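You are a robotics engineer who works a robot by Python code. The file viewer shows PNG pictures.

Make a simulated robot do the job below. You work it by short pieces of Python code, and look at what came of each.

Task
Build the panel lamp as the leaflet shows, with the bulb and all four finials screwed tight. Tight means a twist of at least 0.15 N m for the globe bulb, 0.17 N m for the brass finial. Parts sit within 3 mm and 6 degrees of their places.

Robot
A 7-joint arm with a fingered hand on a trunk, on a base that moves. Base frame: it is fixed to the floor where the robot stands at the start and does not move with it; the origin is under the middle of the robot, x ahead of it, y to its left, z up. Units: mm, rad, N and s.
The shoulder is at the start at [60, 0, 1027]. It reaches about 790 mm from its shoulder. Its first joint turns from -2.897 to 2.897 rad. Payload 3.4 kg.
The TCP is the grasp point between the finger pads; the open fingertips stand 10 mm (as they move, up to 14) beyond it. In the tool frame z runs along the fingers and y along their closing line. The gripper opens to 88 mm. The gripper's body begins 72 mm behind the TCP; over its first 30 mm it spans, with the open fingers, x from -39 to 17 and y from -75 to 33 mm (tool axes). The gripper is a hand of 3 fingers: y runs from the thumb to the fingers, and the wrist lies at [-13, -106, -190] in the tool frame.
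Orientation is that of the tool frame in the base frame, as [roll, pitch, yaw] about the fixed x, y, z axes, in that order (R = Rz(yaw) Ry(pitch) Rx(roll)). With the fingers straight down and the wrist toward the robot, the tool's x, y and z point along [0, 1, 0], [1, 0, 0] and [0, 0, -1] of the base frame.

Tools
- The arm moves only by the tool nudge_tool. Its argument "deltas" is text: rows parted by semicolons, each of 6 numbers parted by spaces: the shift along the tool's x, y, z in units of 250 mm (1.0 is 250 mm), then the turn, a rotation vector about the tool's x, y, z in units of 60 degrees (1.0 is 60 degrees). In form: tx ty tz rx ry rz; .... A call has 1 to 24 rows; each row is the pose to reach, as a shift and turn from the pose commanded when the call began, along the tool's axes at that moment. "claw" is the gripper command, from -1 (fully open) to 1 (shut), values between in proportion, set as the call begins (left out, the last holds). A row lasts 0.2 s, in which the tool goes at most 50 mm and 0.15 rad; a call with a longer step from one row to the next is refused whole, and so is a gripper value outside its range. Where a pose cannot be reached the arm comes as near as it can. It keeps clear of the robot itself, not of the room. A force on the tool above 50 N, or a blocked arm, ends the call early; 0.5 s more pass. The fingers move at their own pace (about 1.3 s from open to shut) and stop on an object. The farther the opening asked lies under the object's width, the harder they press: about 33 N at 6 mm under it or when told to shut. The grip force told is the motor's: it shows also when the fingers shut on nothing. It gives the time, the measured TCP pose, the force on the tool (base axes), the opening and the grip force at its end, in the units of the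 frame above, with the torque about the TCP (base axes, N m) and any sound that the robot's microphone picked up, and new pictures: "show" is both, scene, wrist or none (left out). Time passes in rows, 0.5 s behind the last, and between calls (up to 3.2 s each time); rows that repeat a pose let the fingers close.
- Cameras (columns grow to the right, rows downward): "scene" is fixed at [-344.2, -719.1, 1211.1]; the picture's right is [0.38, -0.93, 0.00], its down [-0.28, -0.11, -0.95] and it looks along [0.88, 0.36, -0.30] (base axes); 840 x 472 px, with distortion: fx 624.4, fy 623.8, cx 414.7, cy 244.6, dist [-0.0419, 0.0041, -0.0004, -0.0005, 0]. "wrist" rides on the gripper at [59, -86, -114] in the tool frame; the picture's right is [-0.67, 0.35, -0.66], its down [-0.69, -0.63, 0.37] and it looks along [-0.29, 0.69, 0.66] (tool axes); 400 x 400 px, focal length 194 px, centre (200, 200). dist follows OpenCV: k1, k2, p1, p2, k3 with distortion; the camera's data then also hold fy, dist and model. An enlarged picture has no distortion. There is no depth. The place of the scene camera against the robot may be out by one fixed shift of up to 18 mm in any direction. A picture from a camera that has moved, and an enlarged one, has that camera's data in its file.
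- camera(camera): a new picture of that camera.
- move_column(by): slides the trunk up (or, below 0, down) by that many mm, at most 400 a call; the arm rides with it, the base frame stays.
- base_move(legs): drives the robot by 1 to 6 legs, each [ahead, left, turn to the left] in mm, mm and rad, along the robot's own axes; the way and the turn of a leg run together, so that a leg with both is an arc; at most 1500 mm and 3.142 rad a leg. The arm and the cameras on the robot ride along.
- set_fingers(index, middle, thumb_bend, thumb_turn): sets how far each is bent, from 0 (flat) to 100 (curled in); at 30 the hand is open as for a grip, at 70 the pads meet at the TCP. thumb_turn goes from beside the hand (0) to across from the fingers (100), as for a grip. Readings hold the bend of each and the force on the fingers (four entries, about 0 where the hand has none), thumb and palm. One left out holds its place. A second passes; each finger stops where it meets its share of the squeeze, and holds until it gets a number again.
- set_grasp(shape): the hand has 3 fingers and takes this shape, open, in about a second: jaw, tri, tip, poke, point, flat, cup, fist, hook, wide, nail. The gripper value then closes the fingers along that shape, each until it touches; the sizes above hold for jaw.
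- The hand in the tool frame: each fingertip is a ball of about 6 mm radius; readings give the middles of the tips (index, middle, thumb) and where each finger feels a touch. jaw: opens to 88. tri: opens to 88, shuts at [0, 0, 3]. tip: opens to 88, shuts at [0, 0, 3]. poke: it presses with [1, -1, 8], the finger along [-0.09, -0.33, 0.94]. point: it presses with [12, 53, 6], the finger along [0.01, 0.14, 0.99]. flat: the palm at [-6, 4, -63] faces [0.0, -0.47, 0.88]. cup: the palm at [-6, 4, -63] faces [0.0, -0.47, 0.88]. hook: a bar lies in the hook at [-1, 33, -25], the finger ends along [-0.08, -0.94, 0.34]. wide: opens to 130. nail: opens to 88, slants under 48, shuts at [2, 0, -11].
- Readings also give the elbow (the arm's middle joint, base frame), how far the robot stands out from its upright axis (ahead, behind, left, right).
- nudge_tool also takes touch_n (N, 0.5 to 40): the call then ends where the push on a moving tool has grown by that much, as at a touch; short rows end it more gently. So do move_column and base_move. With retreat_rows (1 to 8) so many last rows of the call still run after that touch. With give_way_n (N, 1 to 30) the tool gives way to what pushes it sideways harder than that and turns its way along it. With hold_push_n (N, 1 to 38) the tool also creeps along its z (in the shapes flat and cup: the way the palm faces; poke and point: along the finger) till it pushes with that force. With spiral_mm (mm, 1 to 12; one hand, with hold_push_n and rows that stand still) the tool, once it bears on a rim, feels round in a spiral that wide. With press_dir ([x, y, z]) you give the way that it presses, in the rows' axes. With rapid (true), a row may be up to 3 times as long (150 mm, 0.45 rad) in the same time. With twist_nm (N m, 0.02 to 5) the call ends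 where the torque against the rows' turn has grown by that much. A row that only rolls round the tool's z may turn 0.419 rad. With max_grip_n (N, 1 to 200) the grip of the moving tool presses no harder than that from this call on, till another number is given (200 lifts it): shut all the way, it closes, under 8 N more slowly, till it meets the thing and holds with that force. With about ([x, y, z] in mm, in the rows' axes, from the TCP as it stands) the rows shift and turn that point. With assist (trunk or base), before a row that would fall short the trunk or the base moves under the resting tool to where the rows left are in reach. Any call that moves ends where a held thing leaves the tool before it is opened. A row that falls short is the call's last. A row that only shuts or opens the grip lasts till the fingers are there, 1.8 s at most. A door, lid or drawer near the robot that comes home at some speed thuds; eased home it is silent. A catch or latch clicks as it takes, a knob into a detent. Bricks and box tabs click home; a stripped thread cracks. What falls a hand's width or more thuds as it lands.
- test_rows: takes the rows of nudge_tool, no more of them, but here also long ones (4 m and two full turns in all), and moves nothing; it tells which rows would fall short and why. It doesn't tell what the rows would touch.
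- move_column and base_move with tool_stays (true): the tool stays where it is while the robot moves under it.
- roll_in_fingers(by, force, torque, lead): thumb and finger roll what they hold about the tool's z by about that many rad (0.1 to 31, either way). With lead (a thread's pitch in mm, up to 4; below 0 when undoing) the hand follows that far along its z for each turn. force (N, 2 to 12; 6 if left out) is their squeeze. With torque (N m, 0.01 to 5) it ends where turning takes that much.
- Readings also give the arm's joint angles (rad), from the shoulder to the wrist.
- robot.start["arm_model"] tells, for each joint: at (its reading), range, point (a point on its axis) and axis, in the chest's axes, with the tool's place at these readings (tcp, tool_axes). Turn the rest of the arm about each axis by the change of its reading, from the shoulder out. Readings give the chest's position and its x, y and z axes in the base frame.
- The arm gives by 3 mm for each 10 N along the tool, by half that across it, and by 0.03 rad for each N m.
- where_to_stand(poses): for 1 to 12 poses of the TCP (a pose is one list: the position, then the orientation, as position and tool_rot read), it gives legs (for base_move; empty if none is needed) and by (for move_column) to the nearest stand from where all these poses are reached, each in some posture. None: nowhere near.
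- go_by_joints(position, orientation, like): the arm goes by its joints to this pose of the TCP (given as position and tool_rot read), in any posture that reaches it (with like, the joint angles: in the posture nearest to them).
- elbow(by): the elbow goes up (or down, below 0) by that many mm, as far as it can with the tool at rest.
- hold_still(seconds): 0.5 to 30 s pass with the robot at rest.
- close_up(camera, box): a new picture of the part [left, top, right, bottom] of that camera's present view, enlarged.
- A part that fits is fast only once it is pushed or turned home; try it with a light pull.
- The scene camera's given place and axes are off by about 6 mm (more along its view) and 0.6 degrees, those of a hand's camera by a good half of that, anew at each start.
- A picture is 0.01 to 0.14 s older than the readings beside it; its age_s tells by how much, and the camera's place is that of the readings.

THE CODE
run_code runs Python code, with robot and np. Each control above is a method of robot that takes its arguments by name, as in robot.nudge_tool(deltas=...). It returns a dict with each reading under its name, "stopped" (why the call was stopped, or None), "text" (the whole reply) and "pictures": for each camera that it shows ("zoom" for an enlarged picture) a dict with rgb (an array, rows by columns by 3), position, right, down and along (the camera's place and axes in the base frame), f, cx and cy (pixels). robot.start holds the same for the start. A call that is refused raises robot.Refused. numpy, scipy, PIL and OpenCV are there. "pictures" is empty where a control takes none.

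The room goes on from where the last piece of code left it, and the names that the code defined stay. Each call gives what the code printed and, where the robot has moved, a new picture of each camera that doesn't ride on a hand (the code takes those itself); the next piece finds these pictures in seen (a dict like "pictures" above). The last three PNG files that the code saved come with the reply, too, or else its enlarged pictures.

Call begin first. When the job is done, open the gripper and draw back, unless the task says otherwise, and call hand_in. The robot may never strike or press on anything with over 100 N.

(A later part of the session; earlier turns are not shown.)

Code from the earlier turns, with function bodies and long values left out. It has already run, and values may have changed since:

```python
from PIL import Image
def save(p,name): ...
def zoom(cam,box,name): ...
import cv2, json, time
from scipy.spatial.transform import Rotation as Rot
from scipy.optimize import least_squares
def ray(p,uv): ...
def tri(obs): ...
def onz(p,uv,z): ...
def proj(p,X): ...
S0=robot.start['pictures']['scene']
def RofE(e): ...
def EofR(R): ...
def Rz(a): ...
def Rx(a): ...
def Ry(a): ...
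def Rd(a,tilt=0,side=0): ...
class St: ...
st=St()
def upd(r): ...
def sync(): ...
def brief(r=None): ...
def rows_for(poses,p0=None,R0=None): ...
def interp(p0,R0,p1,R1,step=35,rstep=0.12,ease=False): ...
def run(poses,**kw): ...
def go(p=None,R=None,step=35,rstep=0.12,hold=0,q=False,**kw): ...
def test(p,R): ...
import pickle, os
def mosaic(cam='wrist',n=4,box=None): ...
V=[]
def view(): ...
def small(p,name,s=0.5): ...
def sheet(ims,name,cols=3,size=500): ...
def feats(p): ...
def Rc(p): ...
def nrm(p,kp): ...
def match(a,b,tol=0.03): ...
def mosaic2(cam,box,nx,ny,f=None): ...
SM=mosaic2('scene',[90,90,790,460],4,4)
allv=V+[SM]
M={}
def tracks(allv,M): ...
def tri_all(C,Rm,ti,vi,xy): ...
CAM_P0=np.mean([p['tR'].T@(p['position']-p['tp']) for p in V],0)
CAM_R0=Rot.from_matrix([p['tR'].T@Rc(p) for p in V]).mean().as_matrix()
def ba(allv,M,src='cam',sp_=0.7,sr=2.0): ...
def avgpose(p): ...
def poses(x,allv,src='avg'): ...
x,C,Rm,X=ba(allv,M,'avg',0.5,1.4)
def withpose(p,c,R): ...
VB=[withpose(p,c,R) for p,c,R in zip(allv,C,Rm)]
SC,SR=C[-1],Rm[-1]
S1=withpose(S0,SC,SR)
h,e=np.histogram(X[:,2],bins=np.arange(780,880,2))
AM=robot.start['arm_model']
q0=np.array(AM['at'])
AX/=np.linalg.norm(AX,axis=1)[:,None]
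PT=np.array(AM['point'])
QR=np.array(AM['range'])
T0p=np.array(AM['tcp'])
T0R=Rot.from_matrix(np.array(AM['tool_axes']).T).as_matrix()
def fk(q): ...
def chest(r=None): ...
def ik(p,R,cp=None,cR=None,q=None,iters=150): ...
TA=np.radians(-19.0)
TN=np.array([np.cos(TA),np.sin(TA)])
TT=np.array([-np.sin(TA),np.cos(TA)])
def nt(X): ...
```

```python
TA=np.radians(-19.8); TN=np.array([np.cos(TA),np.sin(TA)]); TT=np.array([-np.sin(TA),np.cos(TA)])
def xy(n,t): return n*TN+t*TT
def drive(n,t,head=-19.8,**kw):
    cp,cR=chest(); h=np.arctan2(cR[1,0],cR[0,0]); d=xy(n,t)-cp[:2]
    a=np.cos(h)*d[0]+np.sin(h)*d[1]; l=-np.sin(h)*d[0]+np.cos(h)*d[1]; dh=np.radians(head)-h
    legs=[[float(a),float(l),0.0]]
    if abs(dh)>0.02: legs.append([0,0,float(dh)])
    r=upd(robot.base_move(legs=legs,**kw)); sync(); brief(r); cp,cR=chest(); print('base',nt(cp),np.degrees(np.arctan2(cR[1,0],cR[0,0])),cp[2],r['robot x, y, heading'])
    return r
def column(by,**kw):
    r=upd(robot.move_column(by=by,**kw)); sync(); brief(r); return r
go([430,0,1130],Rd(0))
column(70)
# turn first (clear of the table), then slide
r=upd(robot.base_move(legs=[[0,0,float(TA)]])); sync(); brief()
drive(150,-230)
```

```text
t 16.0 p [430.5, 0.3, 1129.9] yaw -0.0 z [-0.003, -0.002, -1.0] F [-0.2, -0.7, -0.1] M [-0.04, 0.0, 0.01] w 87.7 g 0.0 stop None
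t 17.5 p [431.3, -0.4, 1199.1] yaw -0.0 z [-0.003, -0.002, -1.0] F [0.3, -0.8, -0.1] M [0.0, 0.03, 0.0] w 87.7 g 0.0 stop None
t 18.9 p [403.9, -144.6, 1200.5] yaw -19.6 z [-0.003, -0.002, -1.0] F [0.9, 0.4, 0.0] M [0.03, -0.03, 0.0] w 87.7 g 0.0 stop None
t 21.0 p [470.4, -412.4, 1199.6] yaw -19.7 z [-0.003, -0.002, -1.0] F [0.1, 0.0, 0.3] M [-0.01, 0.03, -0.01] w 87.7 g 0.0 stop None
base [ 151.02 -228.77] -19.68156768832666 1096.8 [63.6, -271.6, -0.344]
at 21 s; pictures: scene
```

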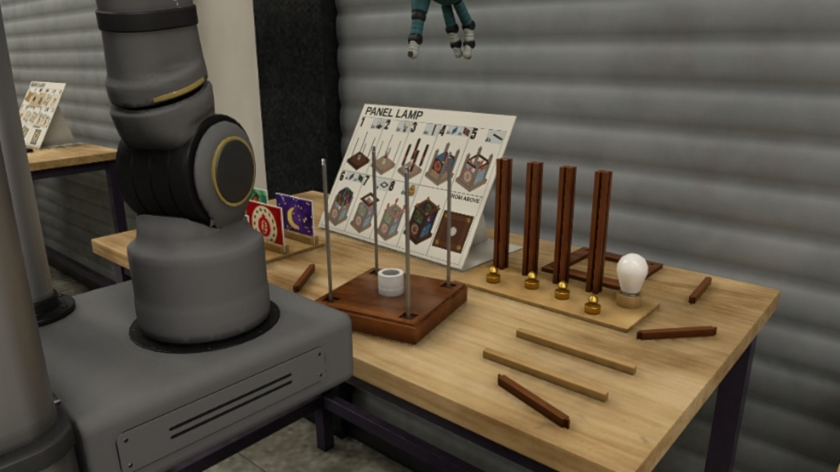

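```python
def ok(p,R):
    t=test(p,R).split('\n')[0]
    if 'every row' not in t: print(np.round(p),t[:160]); return False
    return True
def blank(): Image.fromarray(np.zeros((8,8,3),np.uint8)).save('z.png')
n0=len(V)
for pos,R in [([480,-350,1130],Rd(-20,25)),([540,-480,1130],Rd(-10,20)),([480,-600,1100],Rd(-20,15)),([380,-620,1100],Rd(0,20)),([400,-450,1130],Rd(30,15)),([430,-400,1130],Rd(65,15)),([500,-280,1130],Rd(-60,25)),([480,-380,1130],Rd(-110,25)),([450,-400,1140],Rd(-20,-10,20))]:
    if ok(pos,R):
        go(pos,R); view()
sheet(V[n0:],'a.png',3,450)
```

```text
t 22.4 p [481.5, -348.3, 1129.6] yaw -19.9 z [-0.396, 0.141, -0.907] F [-0.6, 0.1, -0.5] M [0.01, 0.02, 0.03] w 87.7 g 0.0 stop None
6 cam in tool [  57.64  -84.86 -113.58] [-0.7241, 0.8165, 2.2816] err [ 1.6  1.4 -0.3] [-0.0026, -0.0041, 0.0013]
t 24.3 p [538.9, -479.4, 1129.1] yaw -10.3 z [-0.34, 0.057, -0.939] F [-0.6, 0.0, 0.6] M [0.05, 0.0, 0.02] w 87.7 g 0.1 stop None
7 cam in tool [  58.35  -85.91 -114.58] [-0.7292, 0.8202, 2.2809] err [-1.  1. -1.] [-0.0043, 0.0044, -0.0043]
t 26.0 p [478.9, -601.1, 1100.6] yaw -19.8 z [-0.245, 0.087, -0.966] F [0.2, 0.7, -0.8] M [0.02, 0.01, -0.02] w 87.7 g 0.1 stop None
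8 cam in tool [  59.41  -85.65 -113.65] [-0.7245, 0.8158, 2.2831] err [-0.9 -0.7  0.9] [-0.0038, 0.0012, 0.0023]
t 27.5 p [377.3, -619.8, 1099.5] yaw -0.0 z [-0.34, -0.002, -0.941] F [0.1, -0.9, -0.2] M [0.0, 0.03, 0.0] w 87.7 g 0.0 stop None
9 cam in tool [  57.82  -83.99 -115.09] [-0.7258, 0.8156, 2.2811] err [-2.6  0.2 -0.5] [-0.002, -0.0015, -0.0028]
t 29.6 p [400.5, -449.3, 1129.4] yaw 30.3 z [-0.222, -0.131, -0.966] F [-0.5, 0.3, -0.2] M [0.01, 0.01, 0.0] w 87.7 g 0.1 stop None
10 cam in tool [  58.5   -86.31 -114.17] [-0.7234, 0.8178, 2.2815] err [ 0.5  0.5 -0.5] [0.0025, -0.0023, 0.0016]
t 31.8 p [429.7, -399.9, 1130.3] yaw 64.9 z [-0.106, -0.237, -0.966] F [-0.1, 0.3, 0.2] M [-0.01, -0.02, 0.02] w 87.7 g 0.1 stop None
11 cam in tool [  60.14  -86.51 -112.92] [-0.7254, 0.8176, 2.2828] err [-0.5  0.1  0.3] [-0.0028, -0.0042, -0.0033]
t 36.6 p [499.0, -279.3, 1130.8] yaw -60.1 z [-0.21, 0.364, -0.907] F [-0.6, -0.8, 0.0] M [0.02, -0.02, 0.02] w 87.7 g 0.1 stop None
12 cam in tool [  58.39  -85.43 -113.04] [-0.7264, 0.8194, 2.283] err [-1.2  0.7  0.7] [-0.0015, -0.0009, 0.0004]
t 39.1 p [479.6, -380.1, 1131.5] yaw -110.0 z [0.15, 0.394, -0.907] F [-0.1, 0.7, 0.2] M [0.03, 0.02, 0.01] w 87.7 g 0.0 stop None
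13 cam in tool [  58.07  -85.34 -112.09] [-0.727, 0.817, 2.2815] err [-0.5  0.1  1.5] [-0.004, -0.006, -0.0009]
t 42.9 p [447.9, -399.3, 1140.3] yaw -20.0 z [0.269, 0.268, -0.925] F [0.2, 0.1, -0.3] M [0.04, -0.01, 0.0] w 87.7 g 0.0 stop None
14 cam in tool [  58.13  -84.79 -114.03] [-0.7261, 0.8166, 2.2808] err [-1.8  0.6  0.4] [0.0019, 0.0013, -0.0002]
at 43 s; pictures: scene, a.png
```

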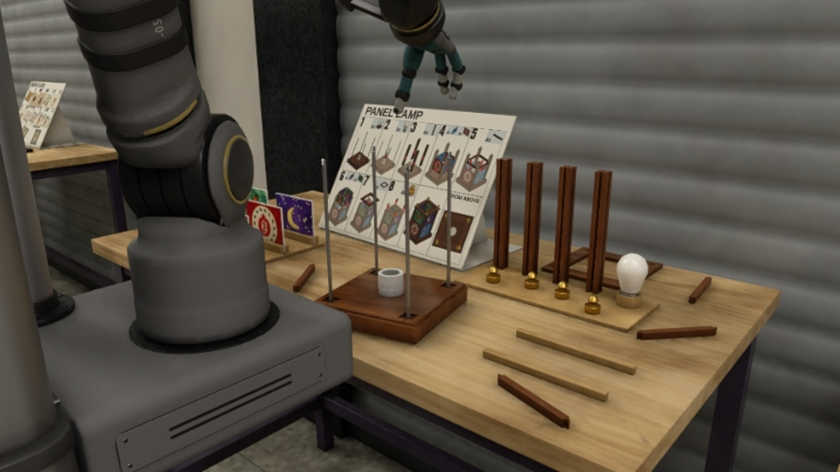

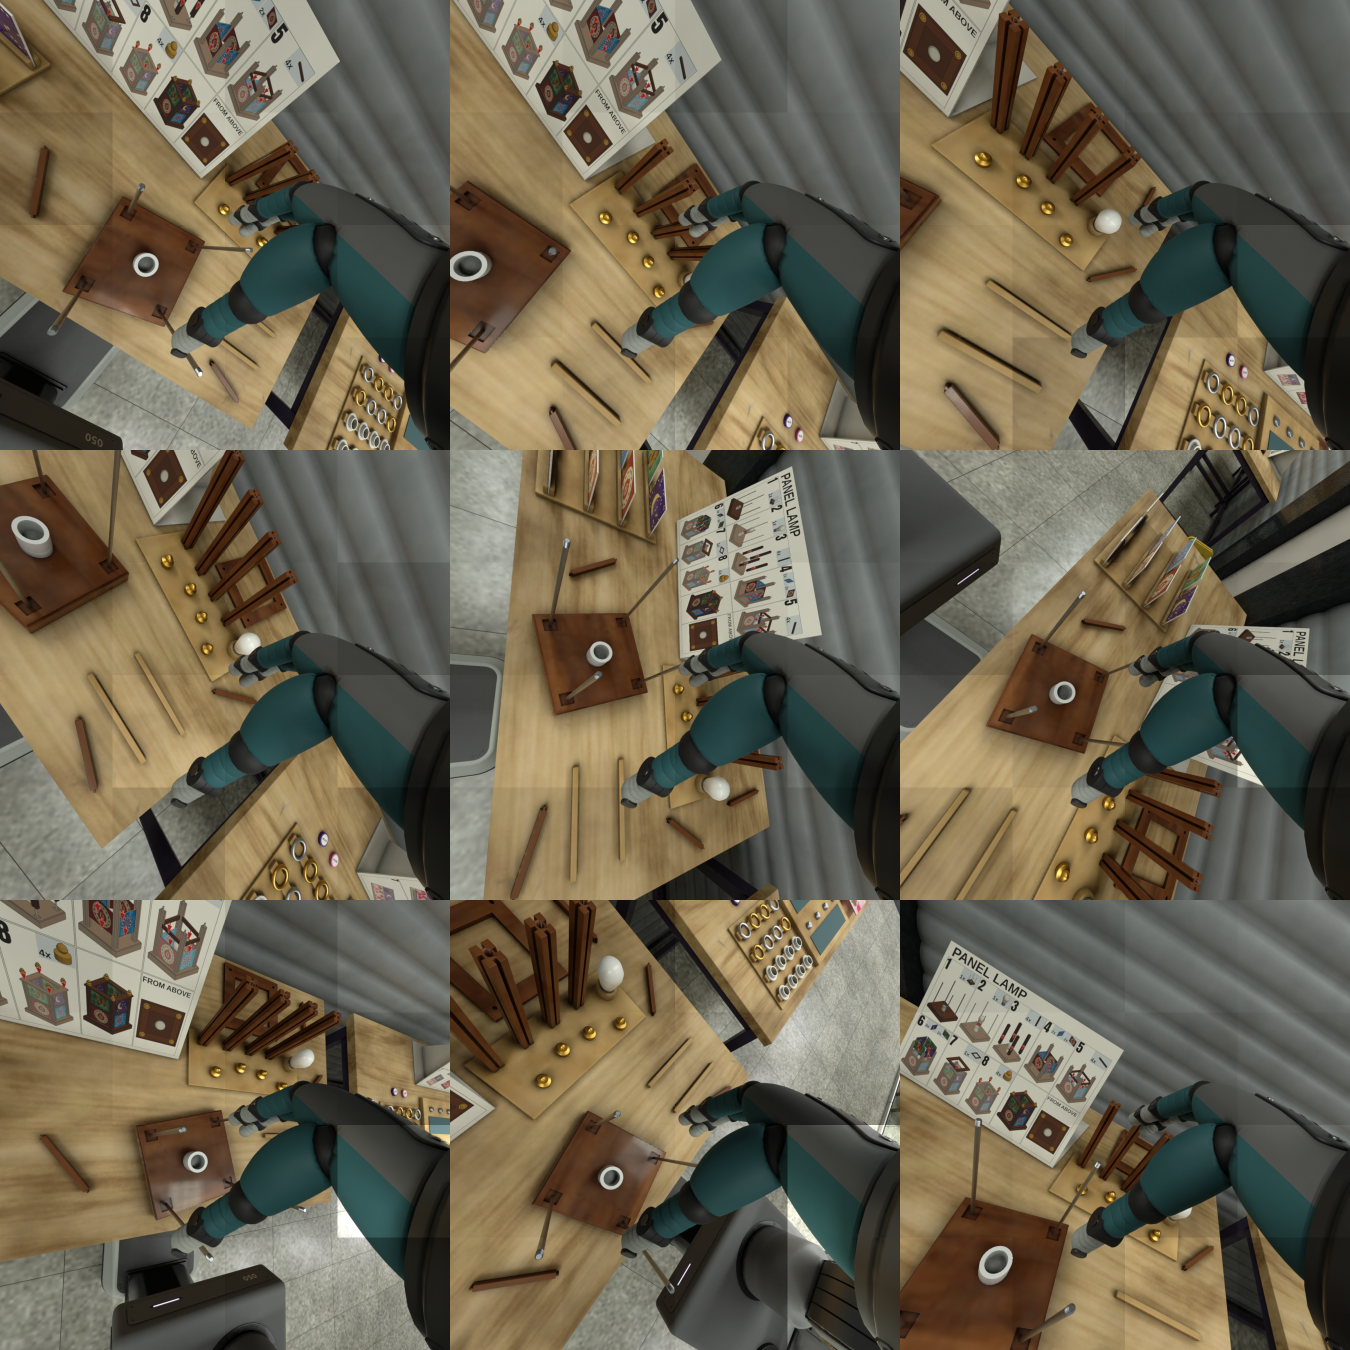

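```python
t=time.time()
oldM=M; nold=6
allv=V+[SM]; M={}
for i in range(len(allv)):
    for j in range(i+1,len(allv)):
        if j<nold: M[i,j]=oldM[i,j]
        else: M[i,j]=match(allv[i],allv[j],0.04 if j==len(V) else 0.03)
print(time.time()-t,{k:len(v) for k,v in M.items() if len(v)})
pickle.dump((V,SM,M),open('views.pkl','wb'))
```

```text
68.9643919467926 {(0, 1): 387, (0, 2): 44, (0, 3): 130, (0, 4): 391, (0, 5): 162, (0, 6): 241, (0, 7): 177, (0, 8): 20, (0, 9): 36, (0, 10): 571, (0, 11): 46, (0, 12): 149, (0, 14): 727, (0, 15): 200, (1, 2): 200, (1, 3): 272, (1, 4): 106, (1, 5): 58, (1, 6): 304, (1, 7): 258, (1, 8): 44, (1, 9): 49, (1, 10): 208, (1, 11): 34, (1, 12): 192, (1, 14): 654, (1, 15): 164, (2, 3): 118, (2, 4): 13, (2, 6): 79, (2, 7): 126, (2, 8): 53, (2, 9): 40, (2, 10): 38, (2, 11): 29, (2, 12): 62, (2, 13): 36, (2, 14): 78, (2, 15): 16, (3, 4): 48, (3, 5): 19, (3, 6): 446, (3, 7): 476, (3, 8): 44, (3, 9): 59, (3, 10): 106, (3, 11): 24, (3, 12): 423, (3, 13): 39, (3, 14): 224, (3, 15): 64, (4, 5): 280, (4, 6): 24, (4, 7): 21, (4, 9): 12, (4, 10): 228, (4, 11): 72, (4, 12): 20, (4, 14): 382, (4, 15): 118, (5, 10): 59, (5, 11): 41, (5, 14): 91, (5, 15): 76, (6, 7): 828, (6, 8): 80, (6, 9): 145, (6, 10): 276, (6, 11): 38, (6, 12): 751, (6, 13): 35, (6, 14): 397, (6, 15): 116, (7, 8): 155, (7, 9): 91, (7, 10): 170, (7, 11): 25, (7, 12): 665, (7, 13): 41, (7, 14): 273, (7, 15): 54, (8, 9): 158, (8, 10): 24, (8, 12): 58, (8, 13): 30, (8, 14): 19, (9, 10): 32, (9, 11): 34, (9, 12): 34, (9, 13): 12, (9, 14): 32, (10, 11): 276, (10, 12): 182, (10, 14): 536, (10, 15): 205, (11, 12): 20, (11, 14): 34, (11, 15): 48, (12, 13): 226, (12, 14): 233, (12, 15): 94, (14, 15): 287}
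at 43 s; pictures: none, as the robot has not moved
```

```python
t=time.time()
x,C,Rm,X=ba(allv,M,'avg',0.6,1.5)
print(time.time()-t)
VB=[withpose(p,c,R) for p,c,R in zip(allv,C,Rm)]
SC,SR=C[-1],Rm[-1]; S1=withpose(S0,SC,SR); HE=x[:6].copy()
for k,p in enumerate(V):
    cc=np.array(p['position'])+Rc(p)@HE[:3]; ct=p['tp']+p['tR']@CAM_P0+Rc(p)@HE[:3]
    cp,cR=chest(p['rd']); a,B,pts,_=fk(p['rd']['joint angles']); cj=cR@a+cp+cR@B@CAM_P0+Rc(p)@HE[:3]
    dR=Rot.from_rotvec(HE[3:]/1000).as_matrix()
    print(k,'cam',cc-C[k],Rot.from_matrix(Rc(p)@dR@Rm[k].T).as_rotvec()*1000,'tool',ct-C[k],Rot.from_matrix(p['tR']@CAM_R0@dR@Rm[k].T).as_rotvec()*1000,'jnt',cj-C[k])
```

```text
n 12134 rms 0.35440065307946583 prior cost 27.001080666401293
he [-1.82 -0.72  2.76 -0.21  1.78  1.45] sd [0.36 0.3  0.52 0.65 0.59 0.72]
[[ 0.09 -0.08 -0.67  0.05  0.17  0.58]
 [-0.05  0.6   0.16  0.54 -0.24 -0.77]
 [-0.32 -0.42  0.35  1.37 -0.04 -0.15]
 [-0.25 -0.08  0.34 -0.1   0.3  -0.15]
 [-0.12 -0.28 -0.08 -0.97  0.71 -0.5 ]
 [ 0.43 -0.14  0.16 -1.73 -0.58 -0.72]
 [ 0.15  0.01  0.18 -0.59  0.19  0.27]
 [-0.31  0.34  0.02  1.1  -0.51  0.33]
 [ 0.07 -0.15 -0.62  0.13  0.72  1.04]
 [ 0.2  -0.52  1.07  1.6   1.21  1.11]
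 [-0.19  0.   -0.48  0.16 -0.14  0.35]
 [-0.3   0.46  0.19 -0.19 -0.3  -1.21]
 [-0.14  0.1  -0.34 -1.2  -0.58 -0.06]
 [ 0.68  0.16 -0.15  0.02  0.78  0.04]
 [ 0.07 -0.02 -0.13  0.24 -1.62  0.46]
 [ 3.97  5.17 -6.47  7.66  1.47  7.86]]
61.8791778087616
0 cam [-0.44 -0.44  0.27] [-0.03  0.08 -0.56] tool [0.26 0.6  1.07] [-0.08 -0.43 -0.61] jnt [-1.29 -0.45  1.41]
1 cam [ 0.28 -0.65 -0.08] [-0.92  0.01  0.54] tool [-0.17 -0.54 -0.24] [-0.16  0.47  1.01] jnt [-0.96 -0.84  1.22]
2 cam [ 0.04 -0.08 -0.  ] [-0.24  0.34  0.48] tool [ 0.61  0.92 -0.7 ] [-2.51 -0.26 -0.17] jnt [-0.95 -0.58  0.97]
3 cam [ 0.89  0.25 -0.25] [-0.35 -1.28  0.11] tool [-0.38 -0.1  -0.43] [0.56 0.68 0.18] jnt [-0.37 -0.75  1.7 ]
4 cam [-0.16  0.06  0.41] [-0.17 -0.32  1.09] tool [ 0.39  0.5  -0.26] [ 2.11 -1.09 -0.09] jnt [ 1.24 -1.08  0.25]
5 cam [-0.35  0.73 -0.34] [1.88 0.01 0.65] tool [-0.5  -0.46  0.02] [1.58 1.14 0.78] jnt [1.35 0.07 0.66]
6 cam [-0.29 -0.72 -0.53] [ 0.94 -0.27  0.61] tool [-0.01  0.7   0.17] [ 0.23 -0.1  -1.15] jnt [ 1.57 -0.25  0.18]
7 cam [ 0.08 -0.66  0.29] [-2.44 -1.34  0.16] tool [ 0.56 -0.02 -0.33] [ 0.24  2.36 -0.82] jnt [ 1.12 -0.15  0.24]
8 cam [-0.21  0.38  0.43] [ 0.09 -0.53 -0.84] tool [ 0.07 -0.08  0.81] [-0.35 -0.92 -1.25] jnt [1.17 0.41 0.36]
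9 cam [ 0.6  -0.11 -0.85] [-2.06 -1.1  -0.08] tool [-1.01  1.15 -1.29] [-1.14 -1.32 -2.14] jnt [ 1.34  0.32 -0.11]
10 cam [-0.07 -0.48  0.62] [0.55 0.15 0.67] tool [0.44 0.48 0.34] [-0.87  0.14 -1.36] jnt [0.89 0.14 0.94]
11 cam [-0.49 -0.88 -0.62] [0.7  0.14 1.36] tool [ 1.09 -0.04  0.25] [-0.31  0.46  1.07] jnt [0.72 0.47 1.22]
12 cam [-0.28 -0.05 -0.14] [ 0.03 -0.06 -0.12] tool [ 0.57 -0.16  0.81] [2.37 1.21 0.24] jnt [ 1.03 -0.16  0.55]
13 cam [-1.    0.4  -0.78] [-0.37 -0.03  0.63] tool [-0.36 -0.73  1.08] [ 0.33 -1.52 -0.72] jnt [ 0.77 -1.07  0.25]
14 cam [ 0.08 -0.49 -0.02] [-1.27  1.36  0.09] tool [-0.21  0.52  0.28] [ 0.78  1.88 -1.02] jnt [ 0.13 -1.15  1.34]
at 43 s; pictures: none, as the robot has not moved
```

```python
HER=Rot.from_rotvec(HE[3:]/1000).as_matrix()
CAMP=CAM_P0+CAM_R0@HE[:3]; CAMR=CAM_R0@HER
print(CAMP,CAMR)
def ortho(p,c,z,half=100,res=3,ang=0,grid=20):
    # picture: up = +x (turned by ang), left = +y
    hx,hy=(half,half) if np.isscalar(half) else half
    v,u=np.mgrid[0:int(2*hx*res),0:int(2*hy*res)]
    a=hx-(v+0.5)/res; b=hy-(u+0.5)/res; ca,sa=np.cos(np.radians(ang)),np.sin(np.radians(ang))
    X=np.stack([c[0]+a*ca-b*sa,c[1]+a*sa+b*ca,np.full(a.shape,z)],-1)
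    uv=(proj(p,X)-0.5).astype(np.float32)
    im=cv2.remap(p['rgb'],uv[...,0],uv[...,1],cv2.INTER_LINEAR)
    if grid:
        for g in np.arange(-int(hy//grid)*grid,hy+0.01,grid):
            uu=int((hy-g)*res); cv2.line(im,(uu,0),(uu,8),(255,255,0),1); cv2.putText(im,'%d'%g,(uu-10,20),0,0.35,(255,255,0),1)
        for g in np.arange(-int(hx//grid)*grid,hx+0.01,grid):
            vv=int((hx-g)*res); cv2.line(im,(0,vv),(8,vv),(255,255,0),1); cv2.putText(im,'%d'%g,(10,vv+4),0,0.35,(255,255,0),1)
    return im
h,e=np.histogram(X[:,2],bins=np.arange(814,830,1)); print([(int(a),int(b)) for a,b in zip(e,h)])
print('socket',tri([(VB[1],(143,1005)),(VB[3],(406,1052)),(S1,(391,272))]))
print('rod A',tri([(VB[3],(540,1181)),(S1,(323.5,159))]))
print('rod B',tri([(VB[1],(531,1003)),(VB[2],(52,1286)),(S1,(406.5,168))]))
print('rod C',tri([(VB[1],(596,737)),(VB[2],(182,683)),(VB[3],(700,728)),(S1,(449,152))]))
print('rod D',tri([(VB[1],(266,495)),(VB[3],(384,715)),(S1,(372,146.5))]))
sheet([ortho(VB[k],(458,-341),856,100,3,-5.3) for k in (6,10,13,14)],'a.png',2,600)
```

```text
[  60.    -83.62 -111.37] [[-0.67 -0.68 -0.29]
 [ 0.35 -0.63  0.69]
 [-0.66  0.37  0.66]]
[(814, 12), (815, 4), (816, 7), (817, 12), (818, 8), (819, 32), (820, 102), (821, 81), (822, 26), (823, 17), (824, 14), (825, 20), (826, 14), (827, 19), (828, 26)]
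socket (array([ 457.45, -341.64,  884.94]), [0.81, 0.36, 0.7])
rod A (array([ 398.82, -270.56, 1060.98]), [0.16, 0.16])
rod B (array([ 386.74, -400.6 , 1058.96]), [0.45, 0.96, 0.58])
rod C (array([ 514.93, -412.4 , 1060.11]), [0.81, 0.82, 0.67, 0.81])
rod D (array([ 526.9 , -282.6 , 1060.78]), [0.69, 0.79, 0.78])
at 43 s; pictures: a.png
```

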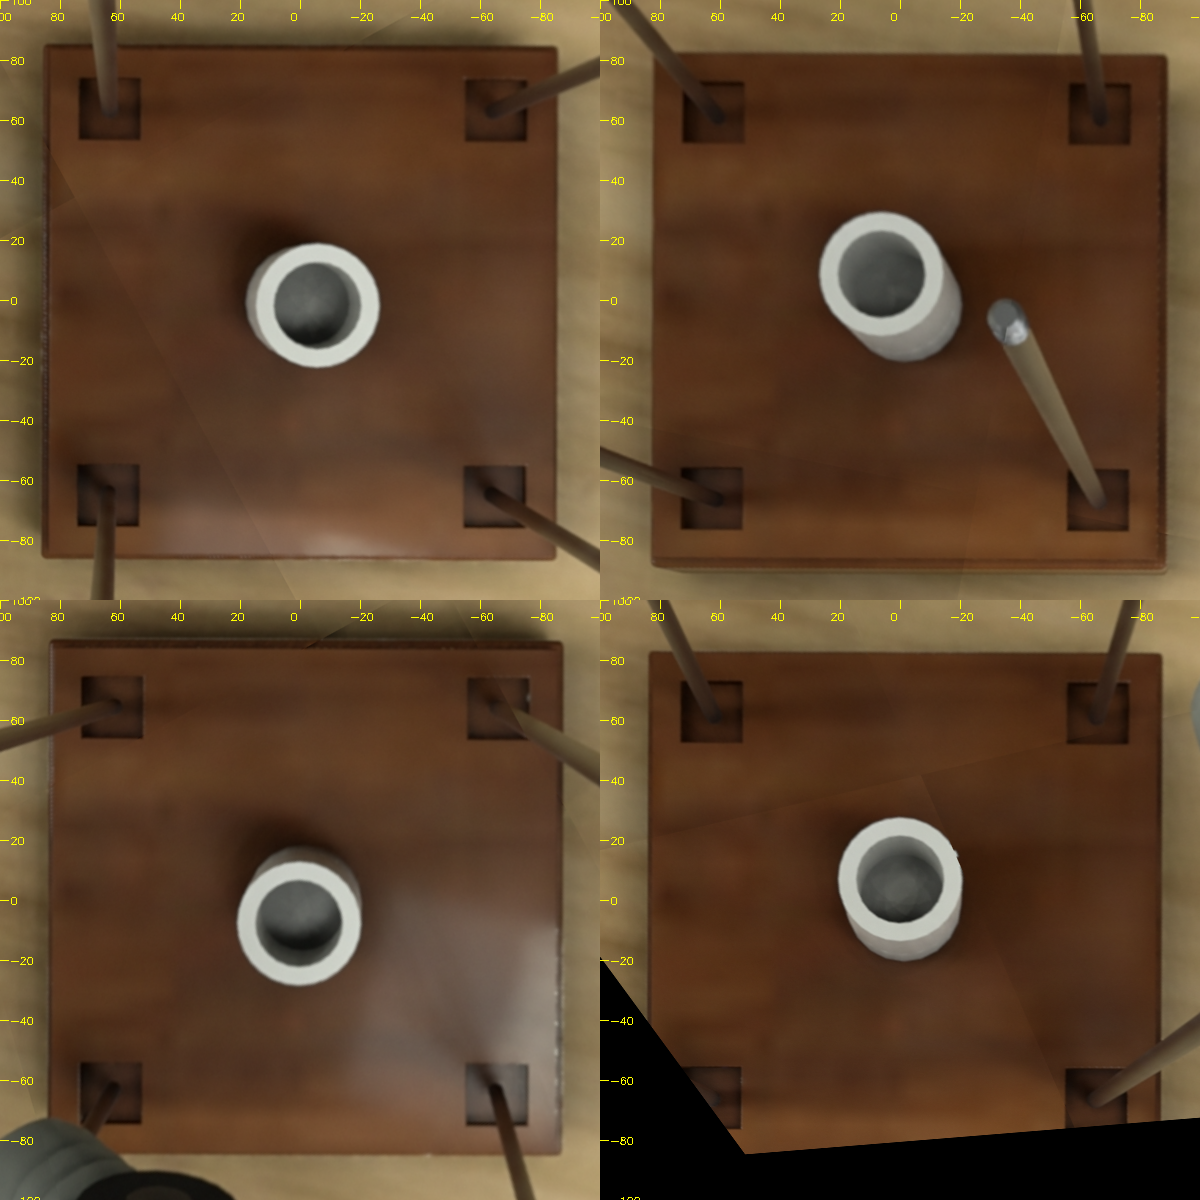

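```python
from scipy.ndimage import map_coordinates, gaussian_filter
def seg(A,B,n=8,m=0.12):
    A=np.array(A,float);B=np.array(B,float); s=np.linspace(m,1-m,n)[:,None]
    d=(B-A)/np.linalg.norm(B-A); return np.c_[A+(B-A)*s,np.tile(d,(n,1))]
def circ(c,r,n=24,R=np.eye(3),a0=0,a1=360):
    a=np.radians(np.linspace(a0,a1,n,endpoint=False)); e=np.c_[np.cos(a),np.sin(a),0*a]@R.T; t=np.c_[-np.sin(a),np.cos(a),0*a]@R.T
    return np.c_[np.array(c)+r*e,t]
def cyl(A,B,r,cam,n=10,m=0.05):
    A=np.array(A,float);B=np.array(B,float); d=(B-A)/np.linalg.norm(B-A)
    v=cam-A; v-=d*(v@d); D=np.linalg.norm(v); v/=D; w=np.cross(d,v); s=r/D; c=np.sqrt(max(1-s*s,0))
    return np.vstack([seg(A+r*(s*v+k*c*w),B+r*(s*v+k*c*w),n,m) for k in (1,-1)])
def rect(c,R,hx,hy,n=5,m=0.15):
    P=[np.array(c)+R@np.array([a*hx,b*hy,0]) for a,b in ((1,1),(-1,1),(-1,-1),(1,-1))]
    return np.vstack([seg(P[i],P[(i+1)%4],n,m) for i in range(4)])
def fimg(p):
    if 'fi' not in p: p['fi']=gaussian_filter(np.sqrt(p['rgb'].astype(np.float32))*16,(0.7,0.7,0))
    return p['fi']
def search(p,E,rad,thr=2.0):
    uv=proj(p,E[:,:3]); t=proj(p,E[:,:3]+E[:,3:6]*0.5)-uv; t/=np.linalg.norm(t,axis=1)[:,None]+1e-9; n=np.c_[-t[:,1],t[:,0]]
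    dist=(E[:,:3]-p['position'])@p['along']; pxmm=p['f']/np.maximum(dist,1)
    rp=np.maximum(rad*pxmm,1.5); K=int(min(60,np.ceil(rp.max())))+1
    s=np.arange(-K,K+0.01,0.5); im=fimg(p); pr=0
    for k in (-2,-1,0,1,2):
        P=uv[:,None,:]+n[:,None,:]*s[None,:,None]+t[:,None,:]*k-0.5
        pr=pr+np.stack([map_coordinates(im[...,c],[P[...,1],P[...,0]],order=1,mode='nearest') for c in range(3)],-1)/5
    g=np.zeros(pr.shape[:2]); g[:,1:-1]=np.linalg.norm(pr[:,2:]-pr[:,:-2],axis=2)
    pk=np.zeros(g.shape,bool); pk[:,1:-1]=(g[:,1:-1]>=g[:,2:])&(g[:,1:-1]>=g[:,:-2])
    sc=np.sqrt(g)*pk*(np.abs(s)[None]<=rp[:,None])*np.exp(-0.5*(s[None]/rp[:,None])**2)
    j=np.clip(sc.argmax(1),1,len(s)-2); i=np.arange(len(j)); a,b,c=g[i,j-1],g[i,j],g[i,j+1]
    off=s[j]+0.5*np.clip(0.5*(a-c)/(a-2*b+c-1e-9),-1,1)
    H,W=im.shape[:2]
    good=(sc.max(1)>0)&(b>thr)&(uv[:,0]>3)&(uv[:,0]<W-3)&(uv[:,1]>3)&(uv[:,1]<H-3)&(dist>20)
    return uv+n*off[:,None],n,good,pxmm
def fit(model,x0,views,rads=(3,2,1,0.7),sig=None,thr=2.0,v=True):
    x=np.array(x0,float); x0=x.copy(); sig=np.full(len(x),20.) if sig is None else np.array(sig,float)
    for rad in rads:
        T=[search(p,model(x,p),rad,thr) for p in views]
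        def res(x):
            out=[]
            for p,(q,n,g,k) in zip(views,T):
                out.append((((proj(p,model(x,p)[:,:3])-q)*n).sum(1)/k)[g])
            e=np.concatenate(out); s=rad/4
            return np.r_[np.sign(e)*np.sqrt(s*s*np.log1p((e/s)**2))/0.5,(x-x0)/sig]
        o=least_squares(res,x,x_scale=np.minimum(sig,5),max_nfev=20); x=o.x
    e=o.fun[:-len(x)]*0.5; fit.sd=np.sqrt(np.diag(np.linalg.inv(o.jac.T@o.jac))); fit.med=np.median(np.abs(e))
    if v: print('fit',x,'sd',fit.sd,'n',len(e),'med %.2f'%fit.med)
    return x
def overlay(p,E,size=500,pad=1.25,col=(0,255,0),E2=None):
    uv=proj(p,E[:,:3]); lo=uv.min(0); hi=uv.max(0); c=(lo+hi)/2; h=max((hi-lo).max()/2*pad,10); s=size/(2*h)
    A=np.array([[s,0,size/2-0.5-s*(c[0]-0.5)],[0,s,size/2-0.5-s*(c[1]-0.5)]])
    im=cv2.warpAffine(p['rgb'],A,(size,size),flags=cv2.INTER_CUBIC)
    for EE,cc in ((E,col),(E2,(255,0,255))):
        if EE is None or cc is None: continue
        for q in (proj(p,EE[:,:3])-c)*s+size/2-0.5:
            if np.abs(q).max()<5000: cv2.circle(im,(int(q[0]*16),int(q[1]*16)),16,cc,-1,cv2.LINE_AA,4)
    return im
SG=[(-1,1),(-1,-1),(1,-1),(1,1)]  # A,B,C,D
def m_base(x,p):
    cx,cy,yaw,z,h,rh,zs,ro,ri,rr,zt=x; R=Rz(yaw); c=np.array([cx,cy,0]); E=[]
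    for a,b in SG:
        o=c+R@[a*h,b*h,0]
        E.append(rect(o+[0,0,z],R,rh,rh)); E.append(cyl(o+[0,0,870],o+[0,0,1045],rr,p['position'],12))
    E.append(circ(c+[0,0,zs],ro)); E.append(circ(c+[0,0,zs],ri))
    return np.vstack(E)
vs=[VB[k] for k in (1,3,6,7,10,11,12,13,14,15)]
xb=fit(m_base,[457.2,-341.7,-5.3,853,65,10.4,885,19,13.3,3,1060],vs,(2,1.5,1,0.7,0.5))
sheet([overlay(VB[k],m_base(xb,VB[k]),600,1.05) for k in (3,15)],'a.png',2,600)
```

```text
fit [ 456.86 -342.11   -5.54  852.62   64.9    10.43  884.97   19.15   13.34    2.64 1060.  ] sd [ 0.02  0.02  0.02  0.08  0.02  0.03  0.09  0.05  0.04  0.03 20.  ] n 1964 med 0.09
at 43 s; pictures: a.png
```

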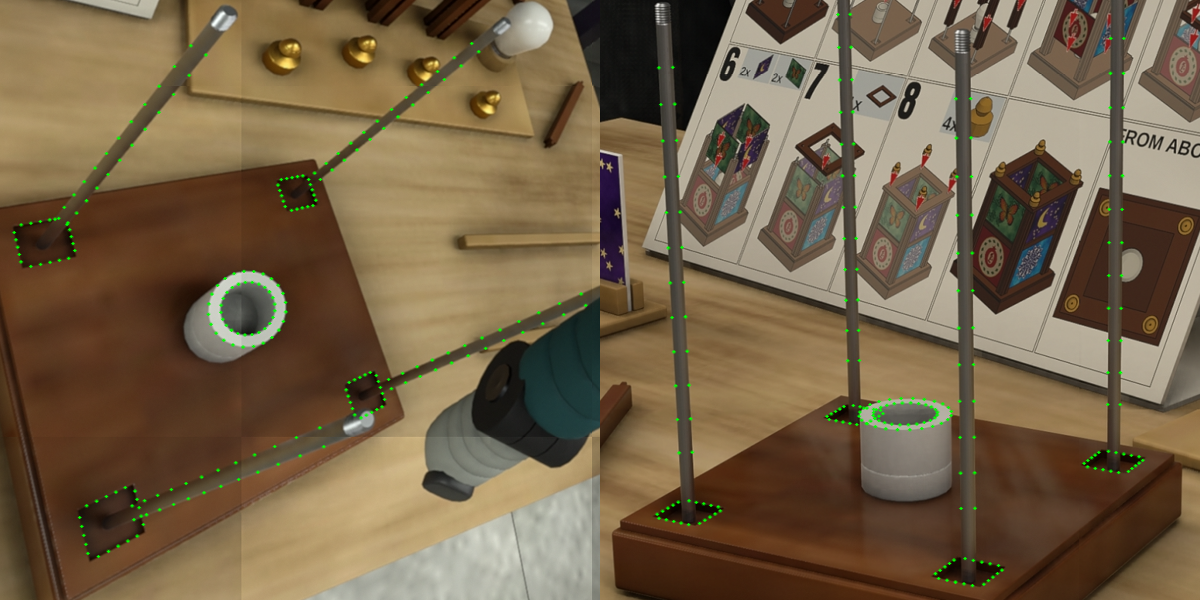

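```python
LC=xb[:2].copy(); LY=xb[2]; ZB=xb[3]
def crop(p,X,half=40,size=400,up=True):
    # virtual camera looking straight at X, z up
    X=np.array(X,float); a=X-p['position']; D=np.linalg.norm(a); a/=D
    rgt=np.cross(a,[0,0,1.]) if up and abs(a[2])<0.995 else np.array(p['right'])-a*(a@p['right']); rgt/=np.linalg.norm(rgt); dn=np.cross(a,rgt)
    f=size/2*D/half; v,u=np.mgrid[0:size,0:size]
    P=p['position']+D*(a+((u+.5-size/2)/f)[...,None]*rgt+((v+.5-size/2)/f)[...,None]*dn)
    uv=(proj(p,P)-0.5).astype(np.float32)
    im=cv2.remap(p['rgb'],uv[...,0],uv[...,1],cv2.INTER_CUBIC)
    return dict(rgb=im,position=np.array(p['position']),right=rgt,down=dn,along=a,f=f,cx=size/2,cy=size/2,cam=p.get('cam'))
def draw(p,E,col=(0,255,0),r=1):
    im=p['rgb'].copy() if isinstance(p,dict) else p
    for q in proj(p,np.array(E)[:,:3])-0.5:
        if np.abs(q).max()<5000: cv2.circle(im,(int(q[0]*16),int(q[1]*16)),int(16*r),col,-1,cv2.LINE_AA,4)
    q=dict(p); q['rgb']=im; return q
cs=[crop(VB[k],[607,-678,870],55) for k in (15,2,8,13)]+[crop(VB[k],[*LC,880],30) for k in (6,14)]
sheet(cs,'a.png',3,400)
```

```text
at 43 s; pictures: a.png
```

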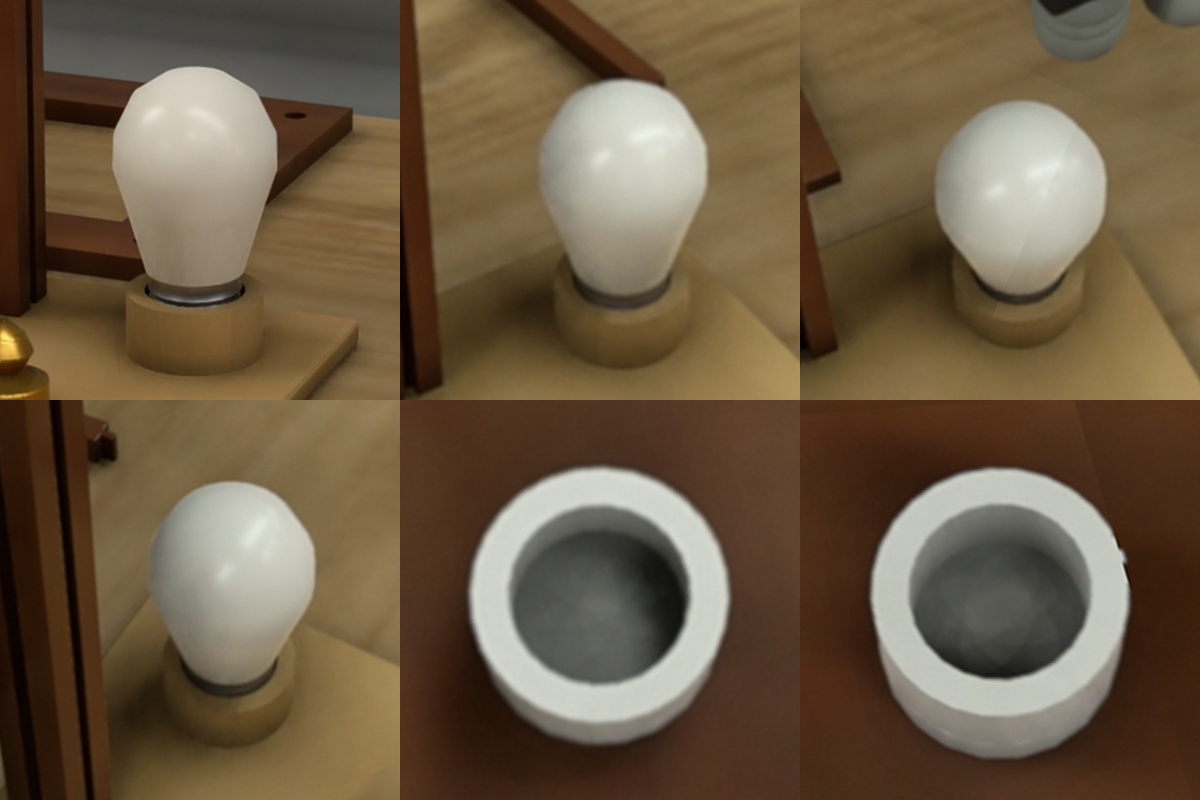

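```python
print(tri([(cs[0],(195,152)),(cs[1],(224,165)),(cs[2],(221,187)),(cs[3],(232,166))]))
def sph(c,r,cam,a0=-100,a1=100,n=20):
    c=np.array(c,float); a=c-cam; D=np.linalg.norm(a); a/=D; rgt=np.cross(a,[0,0,1.]); rgt/=np.linalg.norm(rgt); upv=np.cross(rgt,a)
    return circ(c-a*r*r/D,r*np.sqrt(1-(r/D)**2),n,np.stack([upv,rgt,a],1),a0,a1)
X0,_=tri([(cs[0],(195,152)),(cs[1],(224,165)),(cs[2],(221,187)),(cs[3],(232,166))])
xbulb=fit(lambda x,p:sph(x[:3],x[3],p['position']),[*X0,22.5],[VB[k] for k in (15,1,2,8,12,13,10)],(2,1.5,1))
print('cup top',tri([(cs[0],(195,289)),(cs[1],(222,283))]),'cup foot',tri([(cs[0],(194,350)),(cs[1],(222,325))]))
def boxE(c,R,hx,hy,z0,z1,cam,n=8,top=True,bot=False):
    # visible upright edges and rims of a box; c is the point at local z=0
    c=np.array(c,float); l=R.T@(cam-c); E=[]
    vis={(1,0):l[0]>hx,(-1,0):l[0]<-hx,(0,1):l[1]>hy,(0,-1):l[1]<-hy}
    for a in (1,-1):
        for b in (1,-1):
            w=1 if (vis[a,0]!=vis[0,b]) else 0
            e=seg(c+R@[a*hx,b*hy,z0],c+R@[a*hx,b*hy,z1],n,0.05); 
            if not w: e[:,:3]=cam-1000*np.array([0,0,-1.])*0+ (cam-c)*5
            E.append(e)
    if top: E.append(rect(c+R@[0,0,z1],R,hx,hy,4,0.08))
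    return np.vstack(E)
P1,_=tri([(VB[1],(626,622)),(VB[2],(270,455)),(VB[3],(552,460))]); P4,_=tri([(VB[1],(822,820)),(VB[2],(620,693)),(VB[3],(785,585))])
print(P1,P4)
cs2=[crop(VB[k],P1+(P4-P1)*s,22) for k,s in ((13,0),(13,1/3),(13,2/3),(8,1),(12,0),(15,1))]
sheet(cs2,'a.png',3,400)
```

```text
(array([ 598.27, -677.34,  887.31]), [0.55, 0.19, 0.2, 0.27])
fit [ 598.38 -677.11  887.8    22.42] sd [0.12 0.14 0.22 0.1 ] n 140 med 0.17
cup top (array([ 597.59, -676.41,  846.64]), [0.89, 0.89]) cup foot (array([ 597.67, -676.54,  829.13]), [0.23, 0.23])
[ 691.93 -449.24 1026.11] [ 634.8  -618.81 1025.67]
at 43 s; pictures: a.png
```

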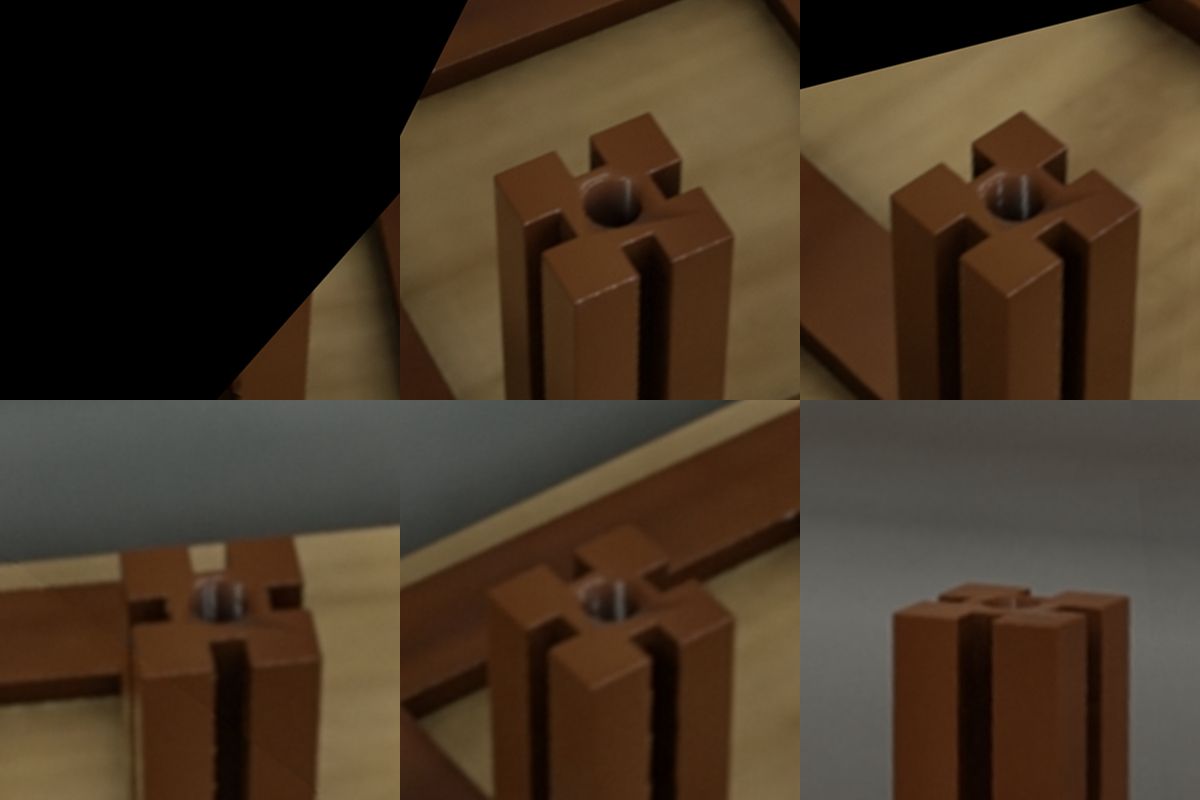

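```python
def scene(X,half=60,nx=1,ny=1):
    # sharp scene picture round the point X, with the corrected camera pose
    X=np.array(X,float); uv=proj(S1,X); D=(X-SC)@SR[:,2]; hx,hy=(half,half) if np.isscalar(half) else half
    a=hx*624/D; b=hy*624/D
    box=[max(0,uv[0]-a),max(0,uv[1]-b),min(840,uv[0]+a),min(472,uv[1]+b)]
    p=mosaic2('scene',box,nx,ny); return withpose(p,SC,SR)
def toolgrid(c,p=None,R=None,plane='yz',rng=((-160,100),(-220,20)),d=20):
    p=st.mp if p is None else p; R=st.mR if R is None else R; im=c['rgb'].copy(); ia='xyz'.index(plane[0]); ib='xyz'.index(plane[1])
    for a in range(rng[0][0],rng[0][1]+1,d):
        for b in range(rng[1][0],rng[1][1]+1,d):
            v=np.zeros(3); v[ia]=a; v[ib]=b; q=proj(c,p+R@v)
            cv2.circle(im,(int(q[0]),int(q[1])),2 if a and b else 3,(255,255,0) if a and b else (255,0,0),-1)
    return im
go([430,-560,1140],Rd(-20),q=True)
H=[]; hp=np.array([420,-620,900.])
az=np.degrees(np.arctan2(hp[1]-SC[1],hp[0]-SC[0])); print(az)
go(hp+[0,0,100],Rd(az),q=True)
for a in (az,az-45,az-90):
    if ok(hp,Rd(a)):
        go(hp,Rd(a)); c=crop(scene(hp+[0,0,110],(190,150),1,2),hp+[0,0,110],160,600); c['tp']=st.mp.copy(); c['tR']=st.mR.copy(); H.append(c)
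sheet([toolgrid(H[0],H[0]['tp'],H[0]['tR'],'xz',((-100,120),(-220,20))),toolgrid(H[2],H[2]['tp'],H[2]['tR'],'yz')],'a.png',2,600)
save(H[1],'b.png')
```

```text
7.043163361239126
t 47.6 p [419.9, -619.7, 900.6] yaw 7.2 z [0.005, -0.002, -1.0] F [1.1, -1.0, -0.3] M [-0.04, -0.01, -0.01] w 87.7 g 0.1 stop None
t 51.0 p [419.1, -620.4, 899.9] yaw -37.9 z [0.003, -0.002, -1.0] F [-0.3, -0.8, 0.6] M [0.0, 0.02, 0.03] w 87.7 g 0.1 stop None
t 53.0 p [418.5, -618.5, 900.5] yaw -82.8 z [-0.003, 0.0, -1.0] F [1.4, 0.9, -0.2] M [0.0, -0.01, 0.01] w 87.7 g 0.1 stop None
at 53 s; pictures: scene, a.png, b.png
```

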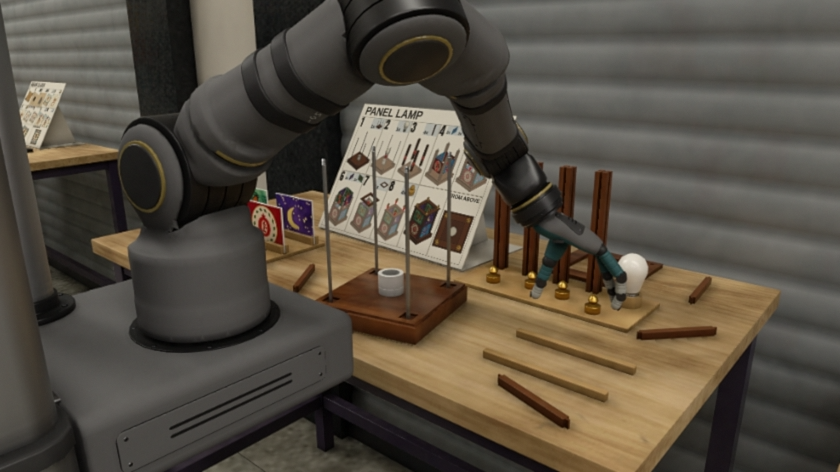

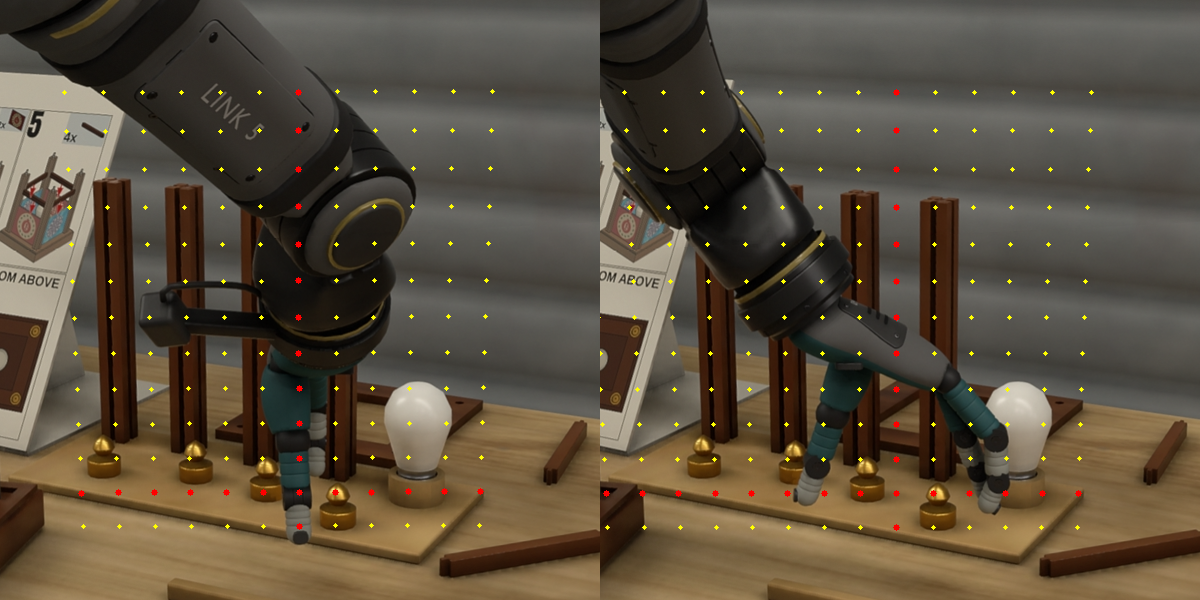

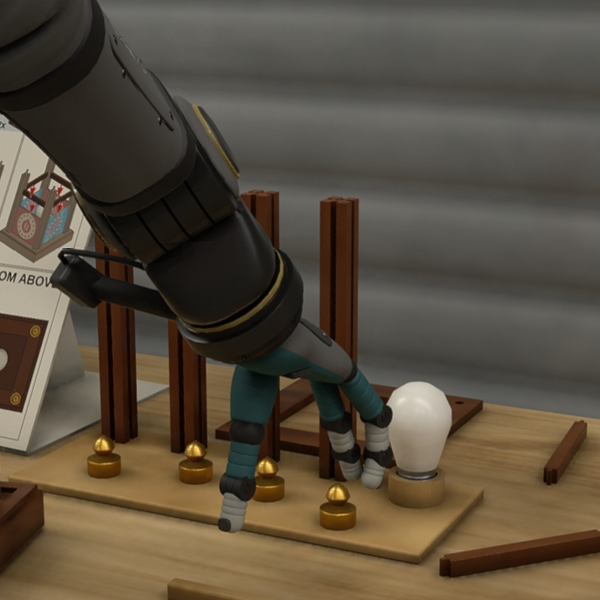

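```python
def m_post(x,p,L=200,top=True,n=10,lo=0.0):
    # x: top centre xyz, yaw, lean x, lean y (deg)
    R=Rx(x[4])@Ry(x[5])@Rz(x[3]); c=np.array(x[:3]); l=R.T@(p['position']-(c-R[:,2]*L/2)); E=[]
    if 'vis' not in p or p.get('visk')!=round(x[3]/10)*1000+round(x[0]/30)*37+round(x[1]/30): 
        p['vis']={(1,0):l[0]>10,(-1,0):l[0]<-10,(0,1):l[1]>10,(0,-1):l[1]<-10}
    vis=p['vis']; l=R.T@(p['position']-c)
    for a in (1,-1):
        for b in (1,-1):
            e=seg(c+R@[a*10,b*10,-L],c+R@[a*10,b*10,-lo],n,0.04)
            if vis[a,0]==vis[0,b]: e[:,:3]=p['position']-p['along']*100
            E.append(e)
    for (a,b),v in vis.items():
        for s in (1,-1):
            o=np.array([a*10+abs(b)*s*2.1,b*10+abs(a)*s*2.1,0]); e=seg(c+R@(o+[0,0,-L]),c+R@(o+[0,0,-lo]),n,0.04)
            if not v: e[:,:3]=p['position']-p['along']*100
            E.append(e)
            if top:
                o2=np.array([a*10+abs(b)*s*10,b*10+abs(a)*s*10,0]); E.append(seg(c+R@o,c+R@o2,2,0.3))
    return np.vstack(E)
POST=[]
for k in range(4):
    X0=P1+(P4-P1)*k/3
    POST.append(fit(m_post,[*X0,-18.6,0,0],[VB[j] for j in (15,1,2,3,8,12,13)],(1.5,1,0.7,0.5),sig=[5,5,5,5,.3,.3]))
FIN=[tri([(VB[1],a),(VB[2],b),(VB[3],c)]) for a,b,c in (((444,868),(108,838),(455,757)),((540,917),(268,868),(543,753)),((602,978),(376,923),(615,776)),((659,1054),(473,995),(686,814)))]
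print(FIN)
# leaflet plane
TR,_=tri([(VB[1],(680,477)),(VB[2],(310,197)),(VB[3],(510,190))]); BR,_=tri([(VB[1],(342,789)),(VB[3],(297,722))])
sel=(X[:,2]>860)&(X[:,2]<1060)&(X[:,0]>650)&(X[:,0]<950)&(X[:,1]>-400)&(X[:,1]<-50); Y=X[sel]
for it in range(4):
    c=Y.mean(0); nn=np.linalg.svd(Y-c,full_matrices=False)[2][2]; d=np.abs((Y-c)@nn); Y=Y[d<np.percentile(d,80)]
def onplane(p,uv,c,n):
    o,d=ray(p,uv); return o+d*((c-o)@n)/(d@n)
TL=onplane(S1,(364,104),c,nn); BL=onplane(S1,(319,227),c,nn); print(TR,BR,TL,BL,[nt(a) for a in (TR,BR,TL,BL)])
```

```text
fit [ 691.08 -449.86 1025.18  -17.61    0.04   -0.05] sd [0.17 0.1  0.13 0.53 0.05 0.09] n 486 med 0.16
fit [ 671.85 -506.61 1025.16  -18.34    0.     -0.08] sd [0.14 0.1  0.12 0.39 0.05 0.07] n 510 med 0.16
fit [ 652.65 -563.38 1025.18  -17.89    0.03   -0.11] sd [0.14 0.12 0.12 0.45 0.06 0.07] n 488 med 0.15
fit [ 633.42 -620.19 1025.24  -17.94    0.04   -0.27] sd [0.13 0.12 0.12 0.55 0.06 0.09] n 406 med 0.14
[(array([ 619.8 , -455.16,  847.93]), [3.28, 2.7, 0.77]), (array([ 616.79, -523.43,  846.77]), [0.11, 0.66, 0.57]), (array([ 591.63, -578.43,  845.05]), [0.24, 0.38, 0.15]), (array([ 549.03, -629.8 ,  846.36]), [0.85, 0.72, 0.14])]
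[ 801.22 -441.43 1086.02] [ 661.61 -384.88  828.16] [ 957.82  -49.54 1085.51] [815.68  -0.22 826.02] [array([ 903.38, -143.93]), array([ 752.87, -138.01]), array([917.98, 277.84]), array([767.53, 276.09])]
at 53 s; pictures: none, as the robot has not moved
```

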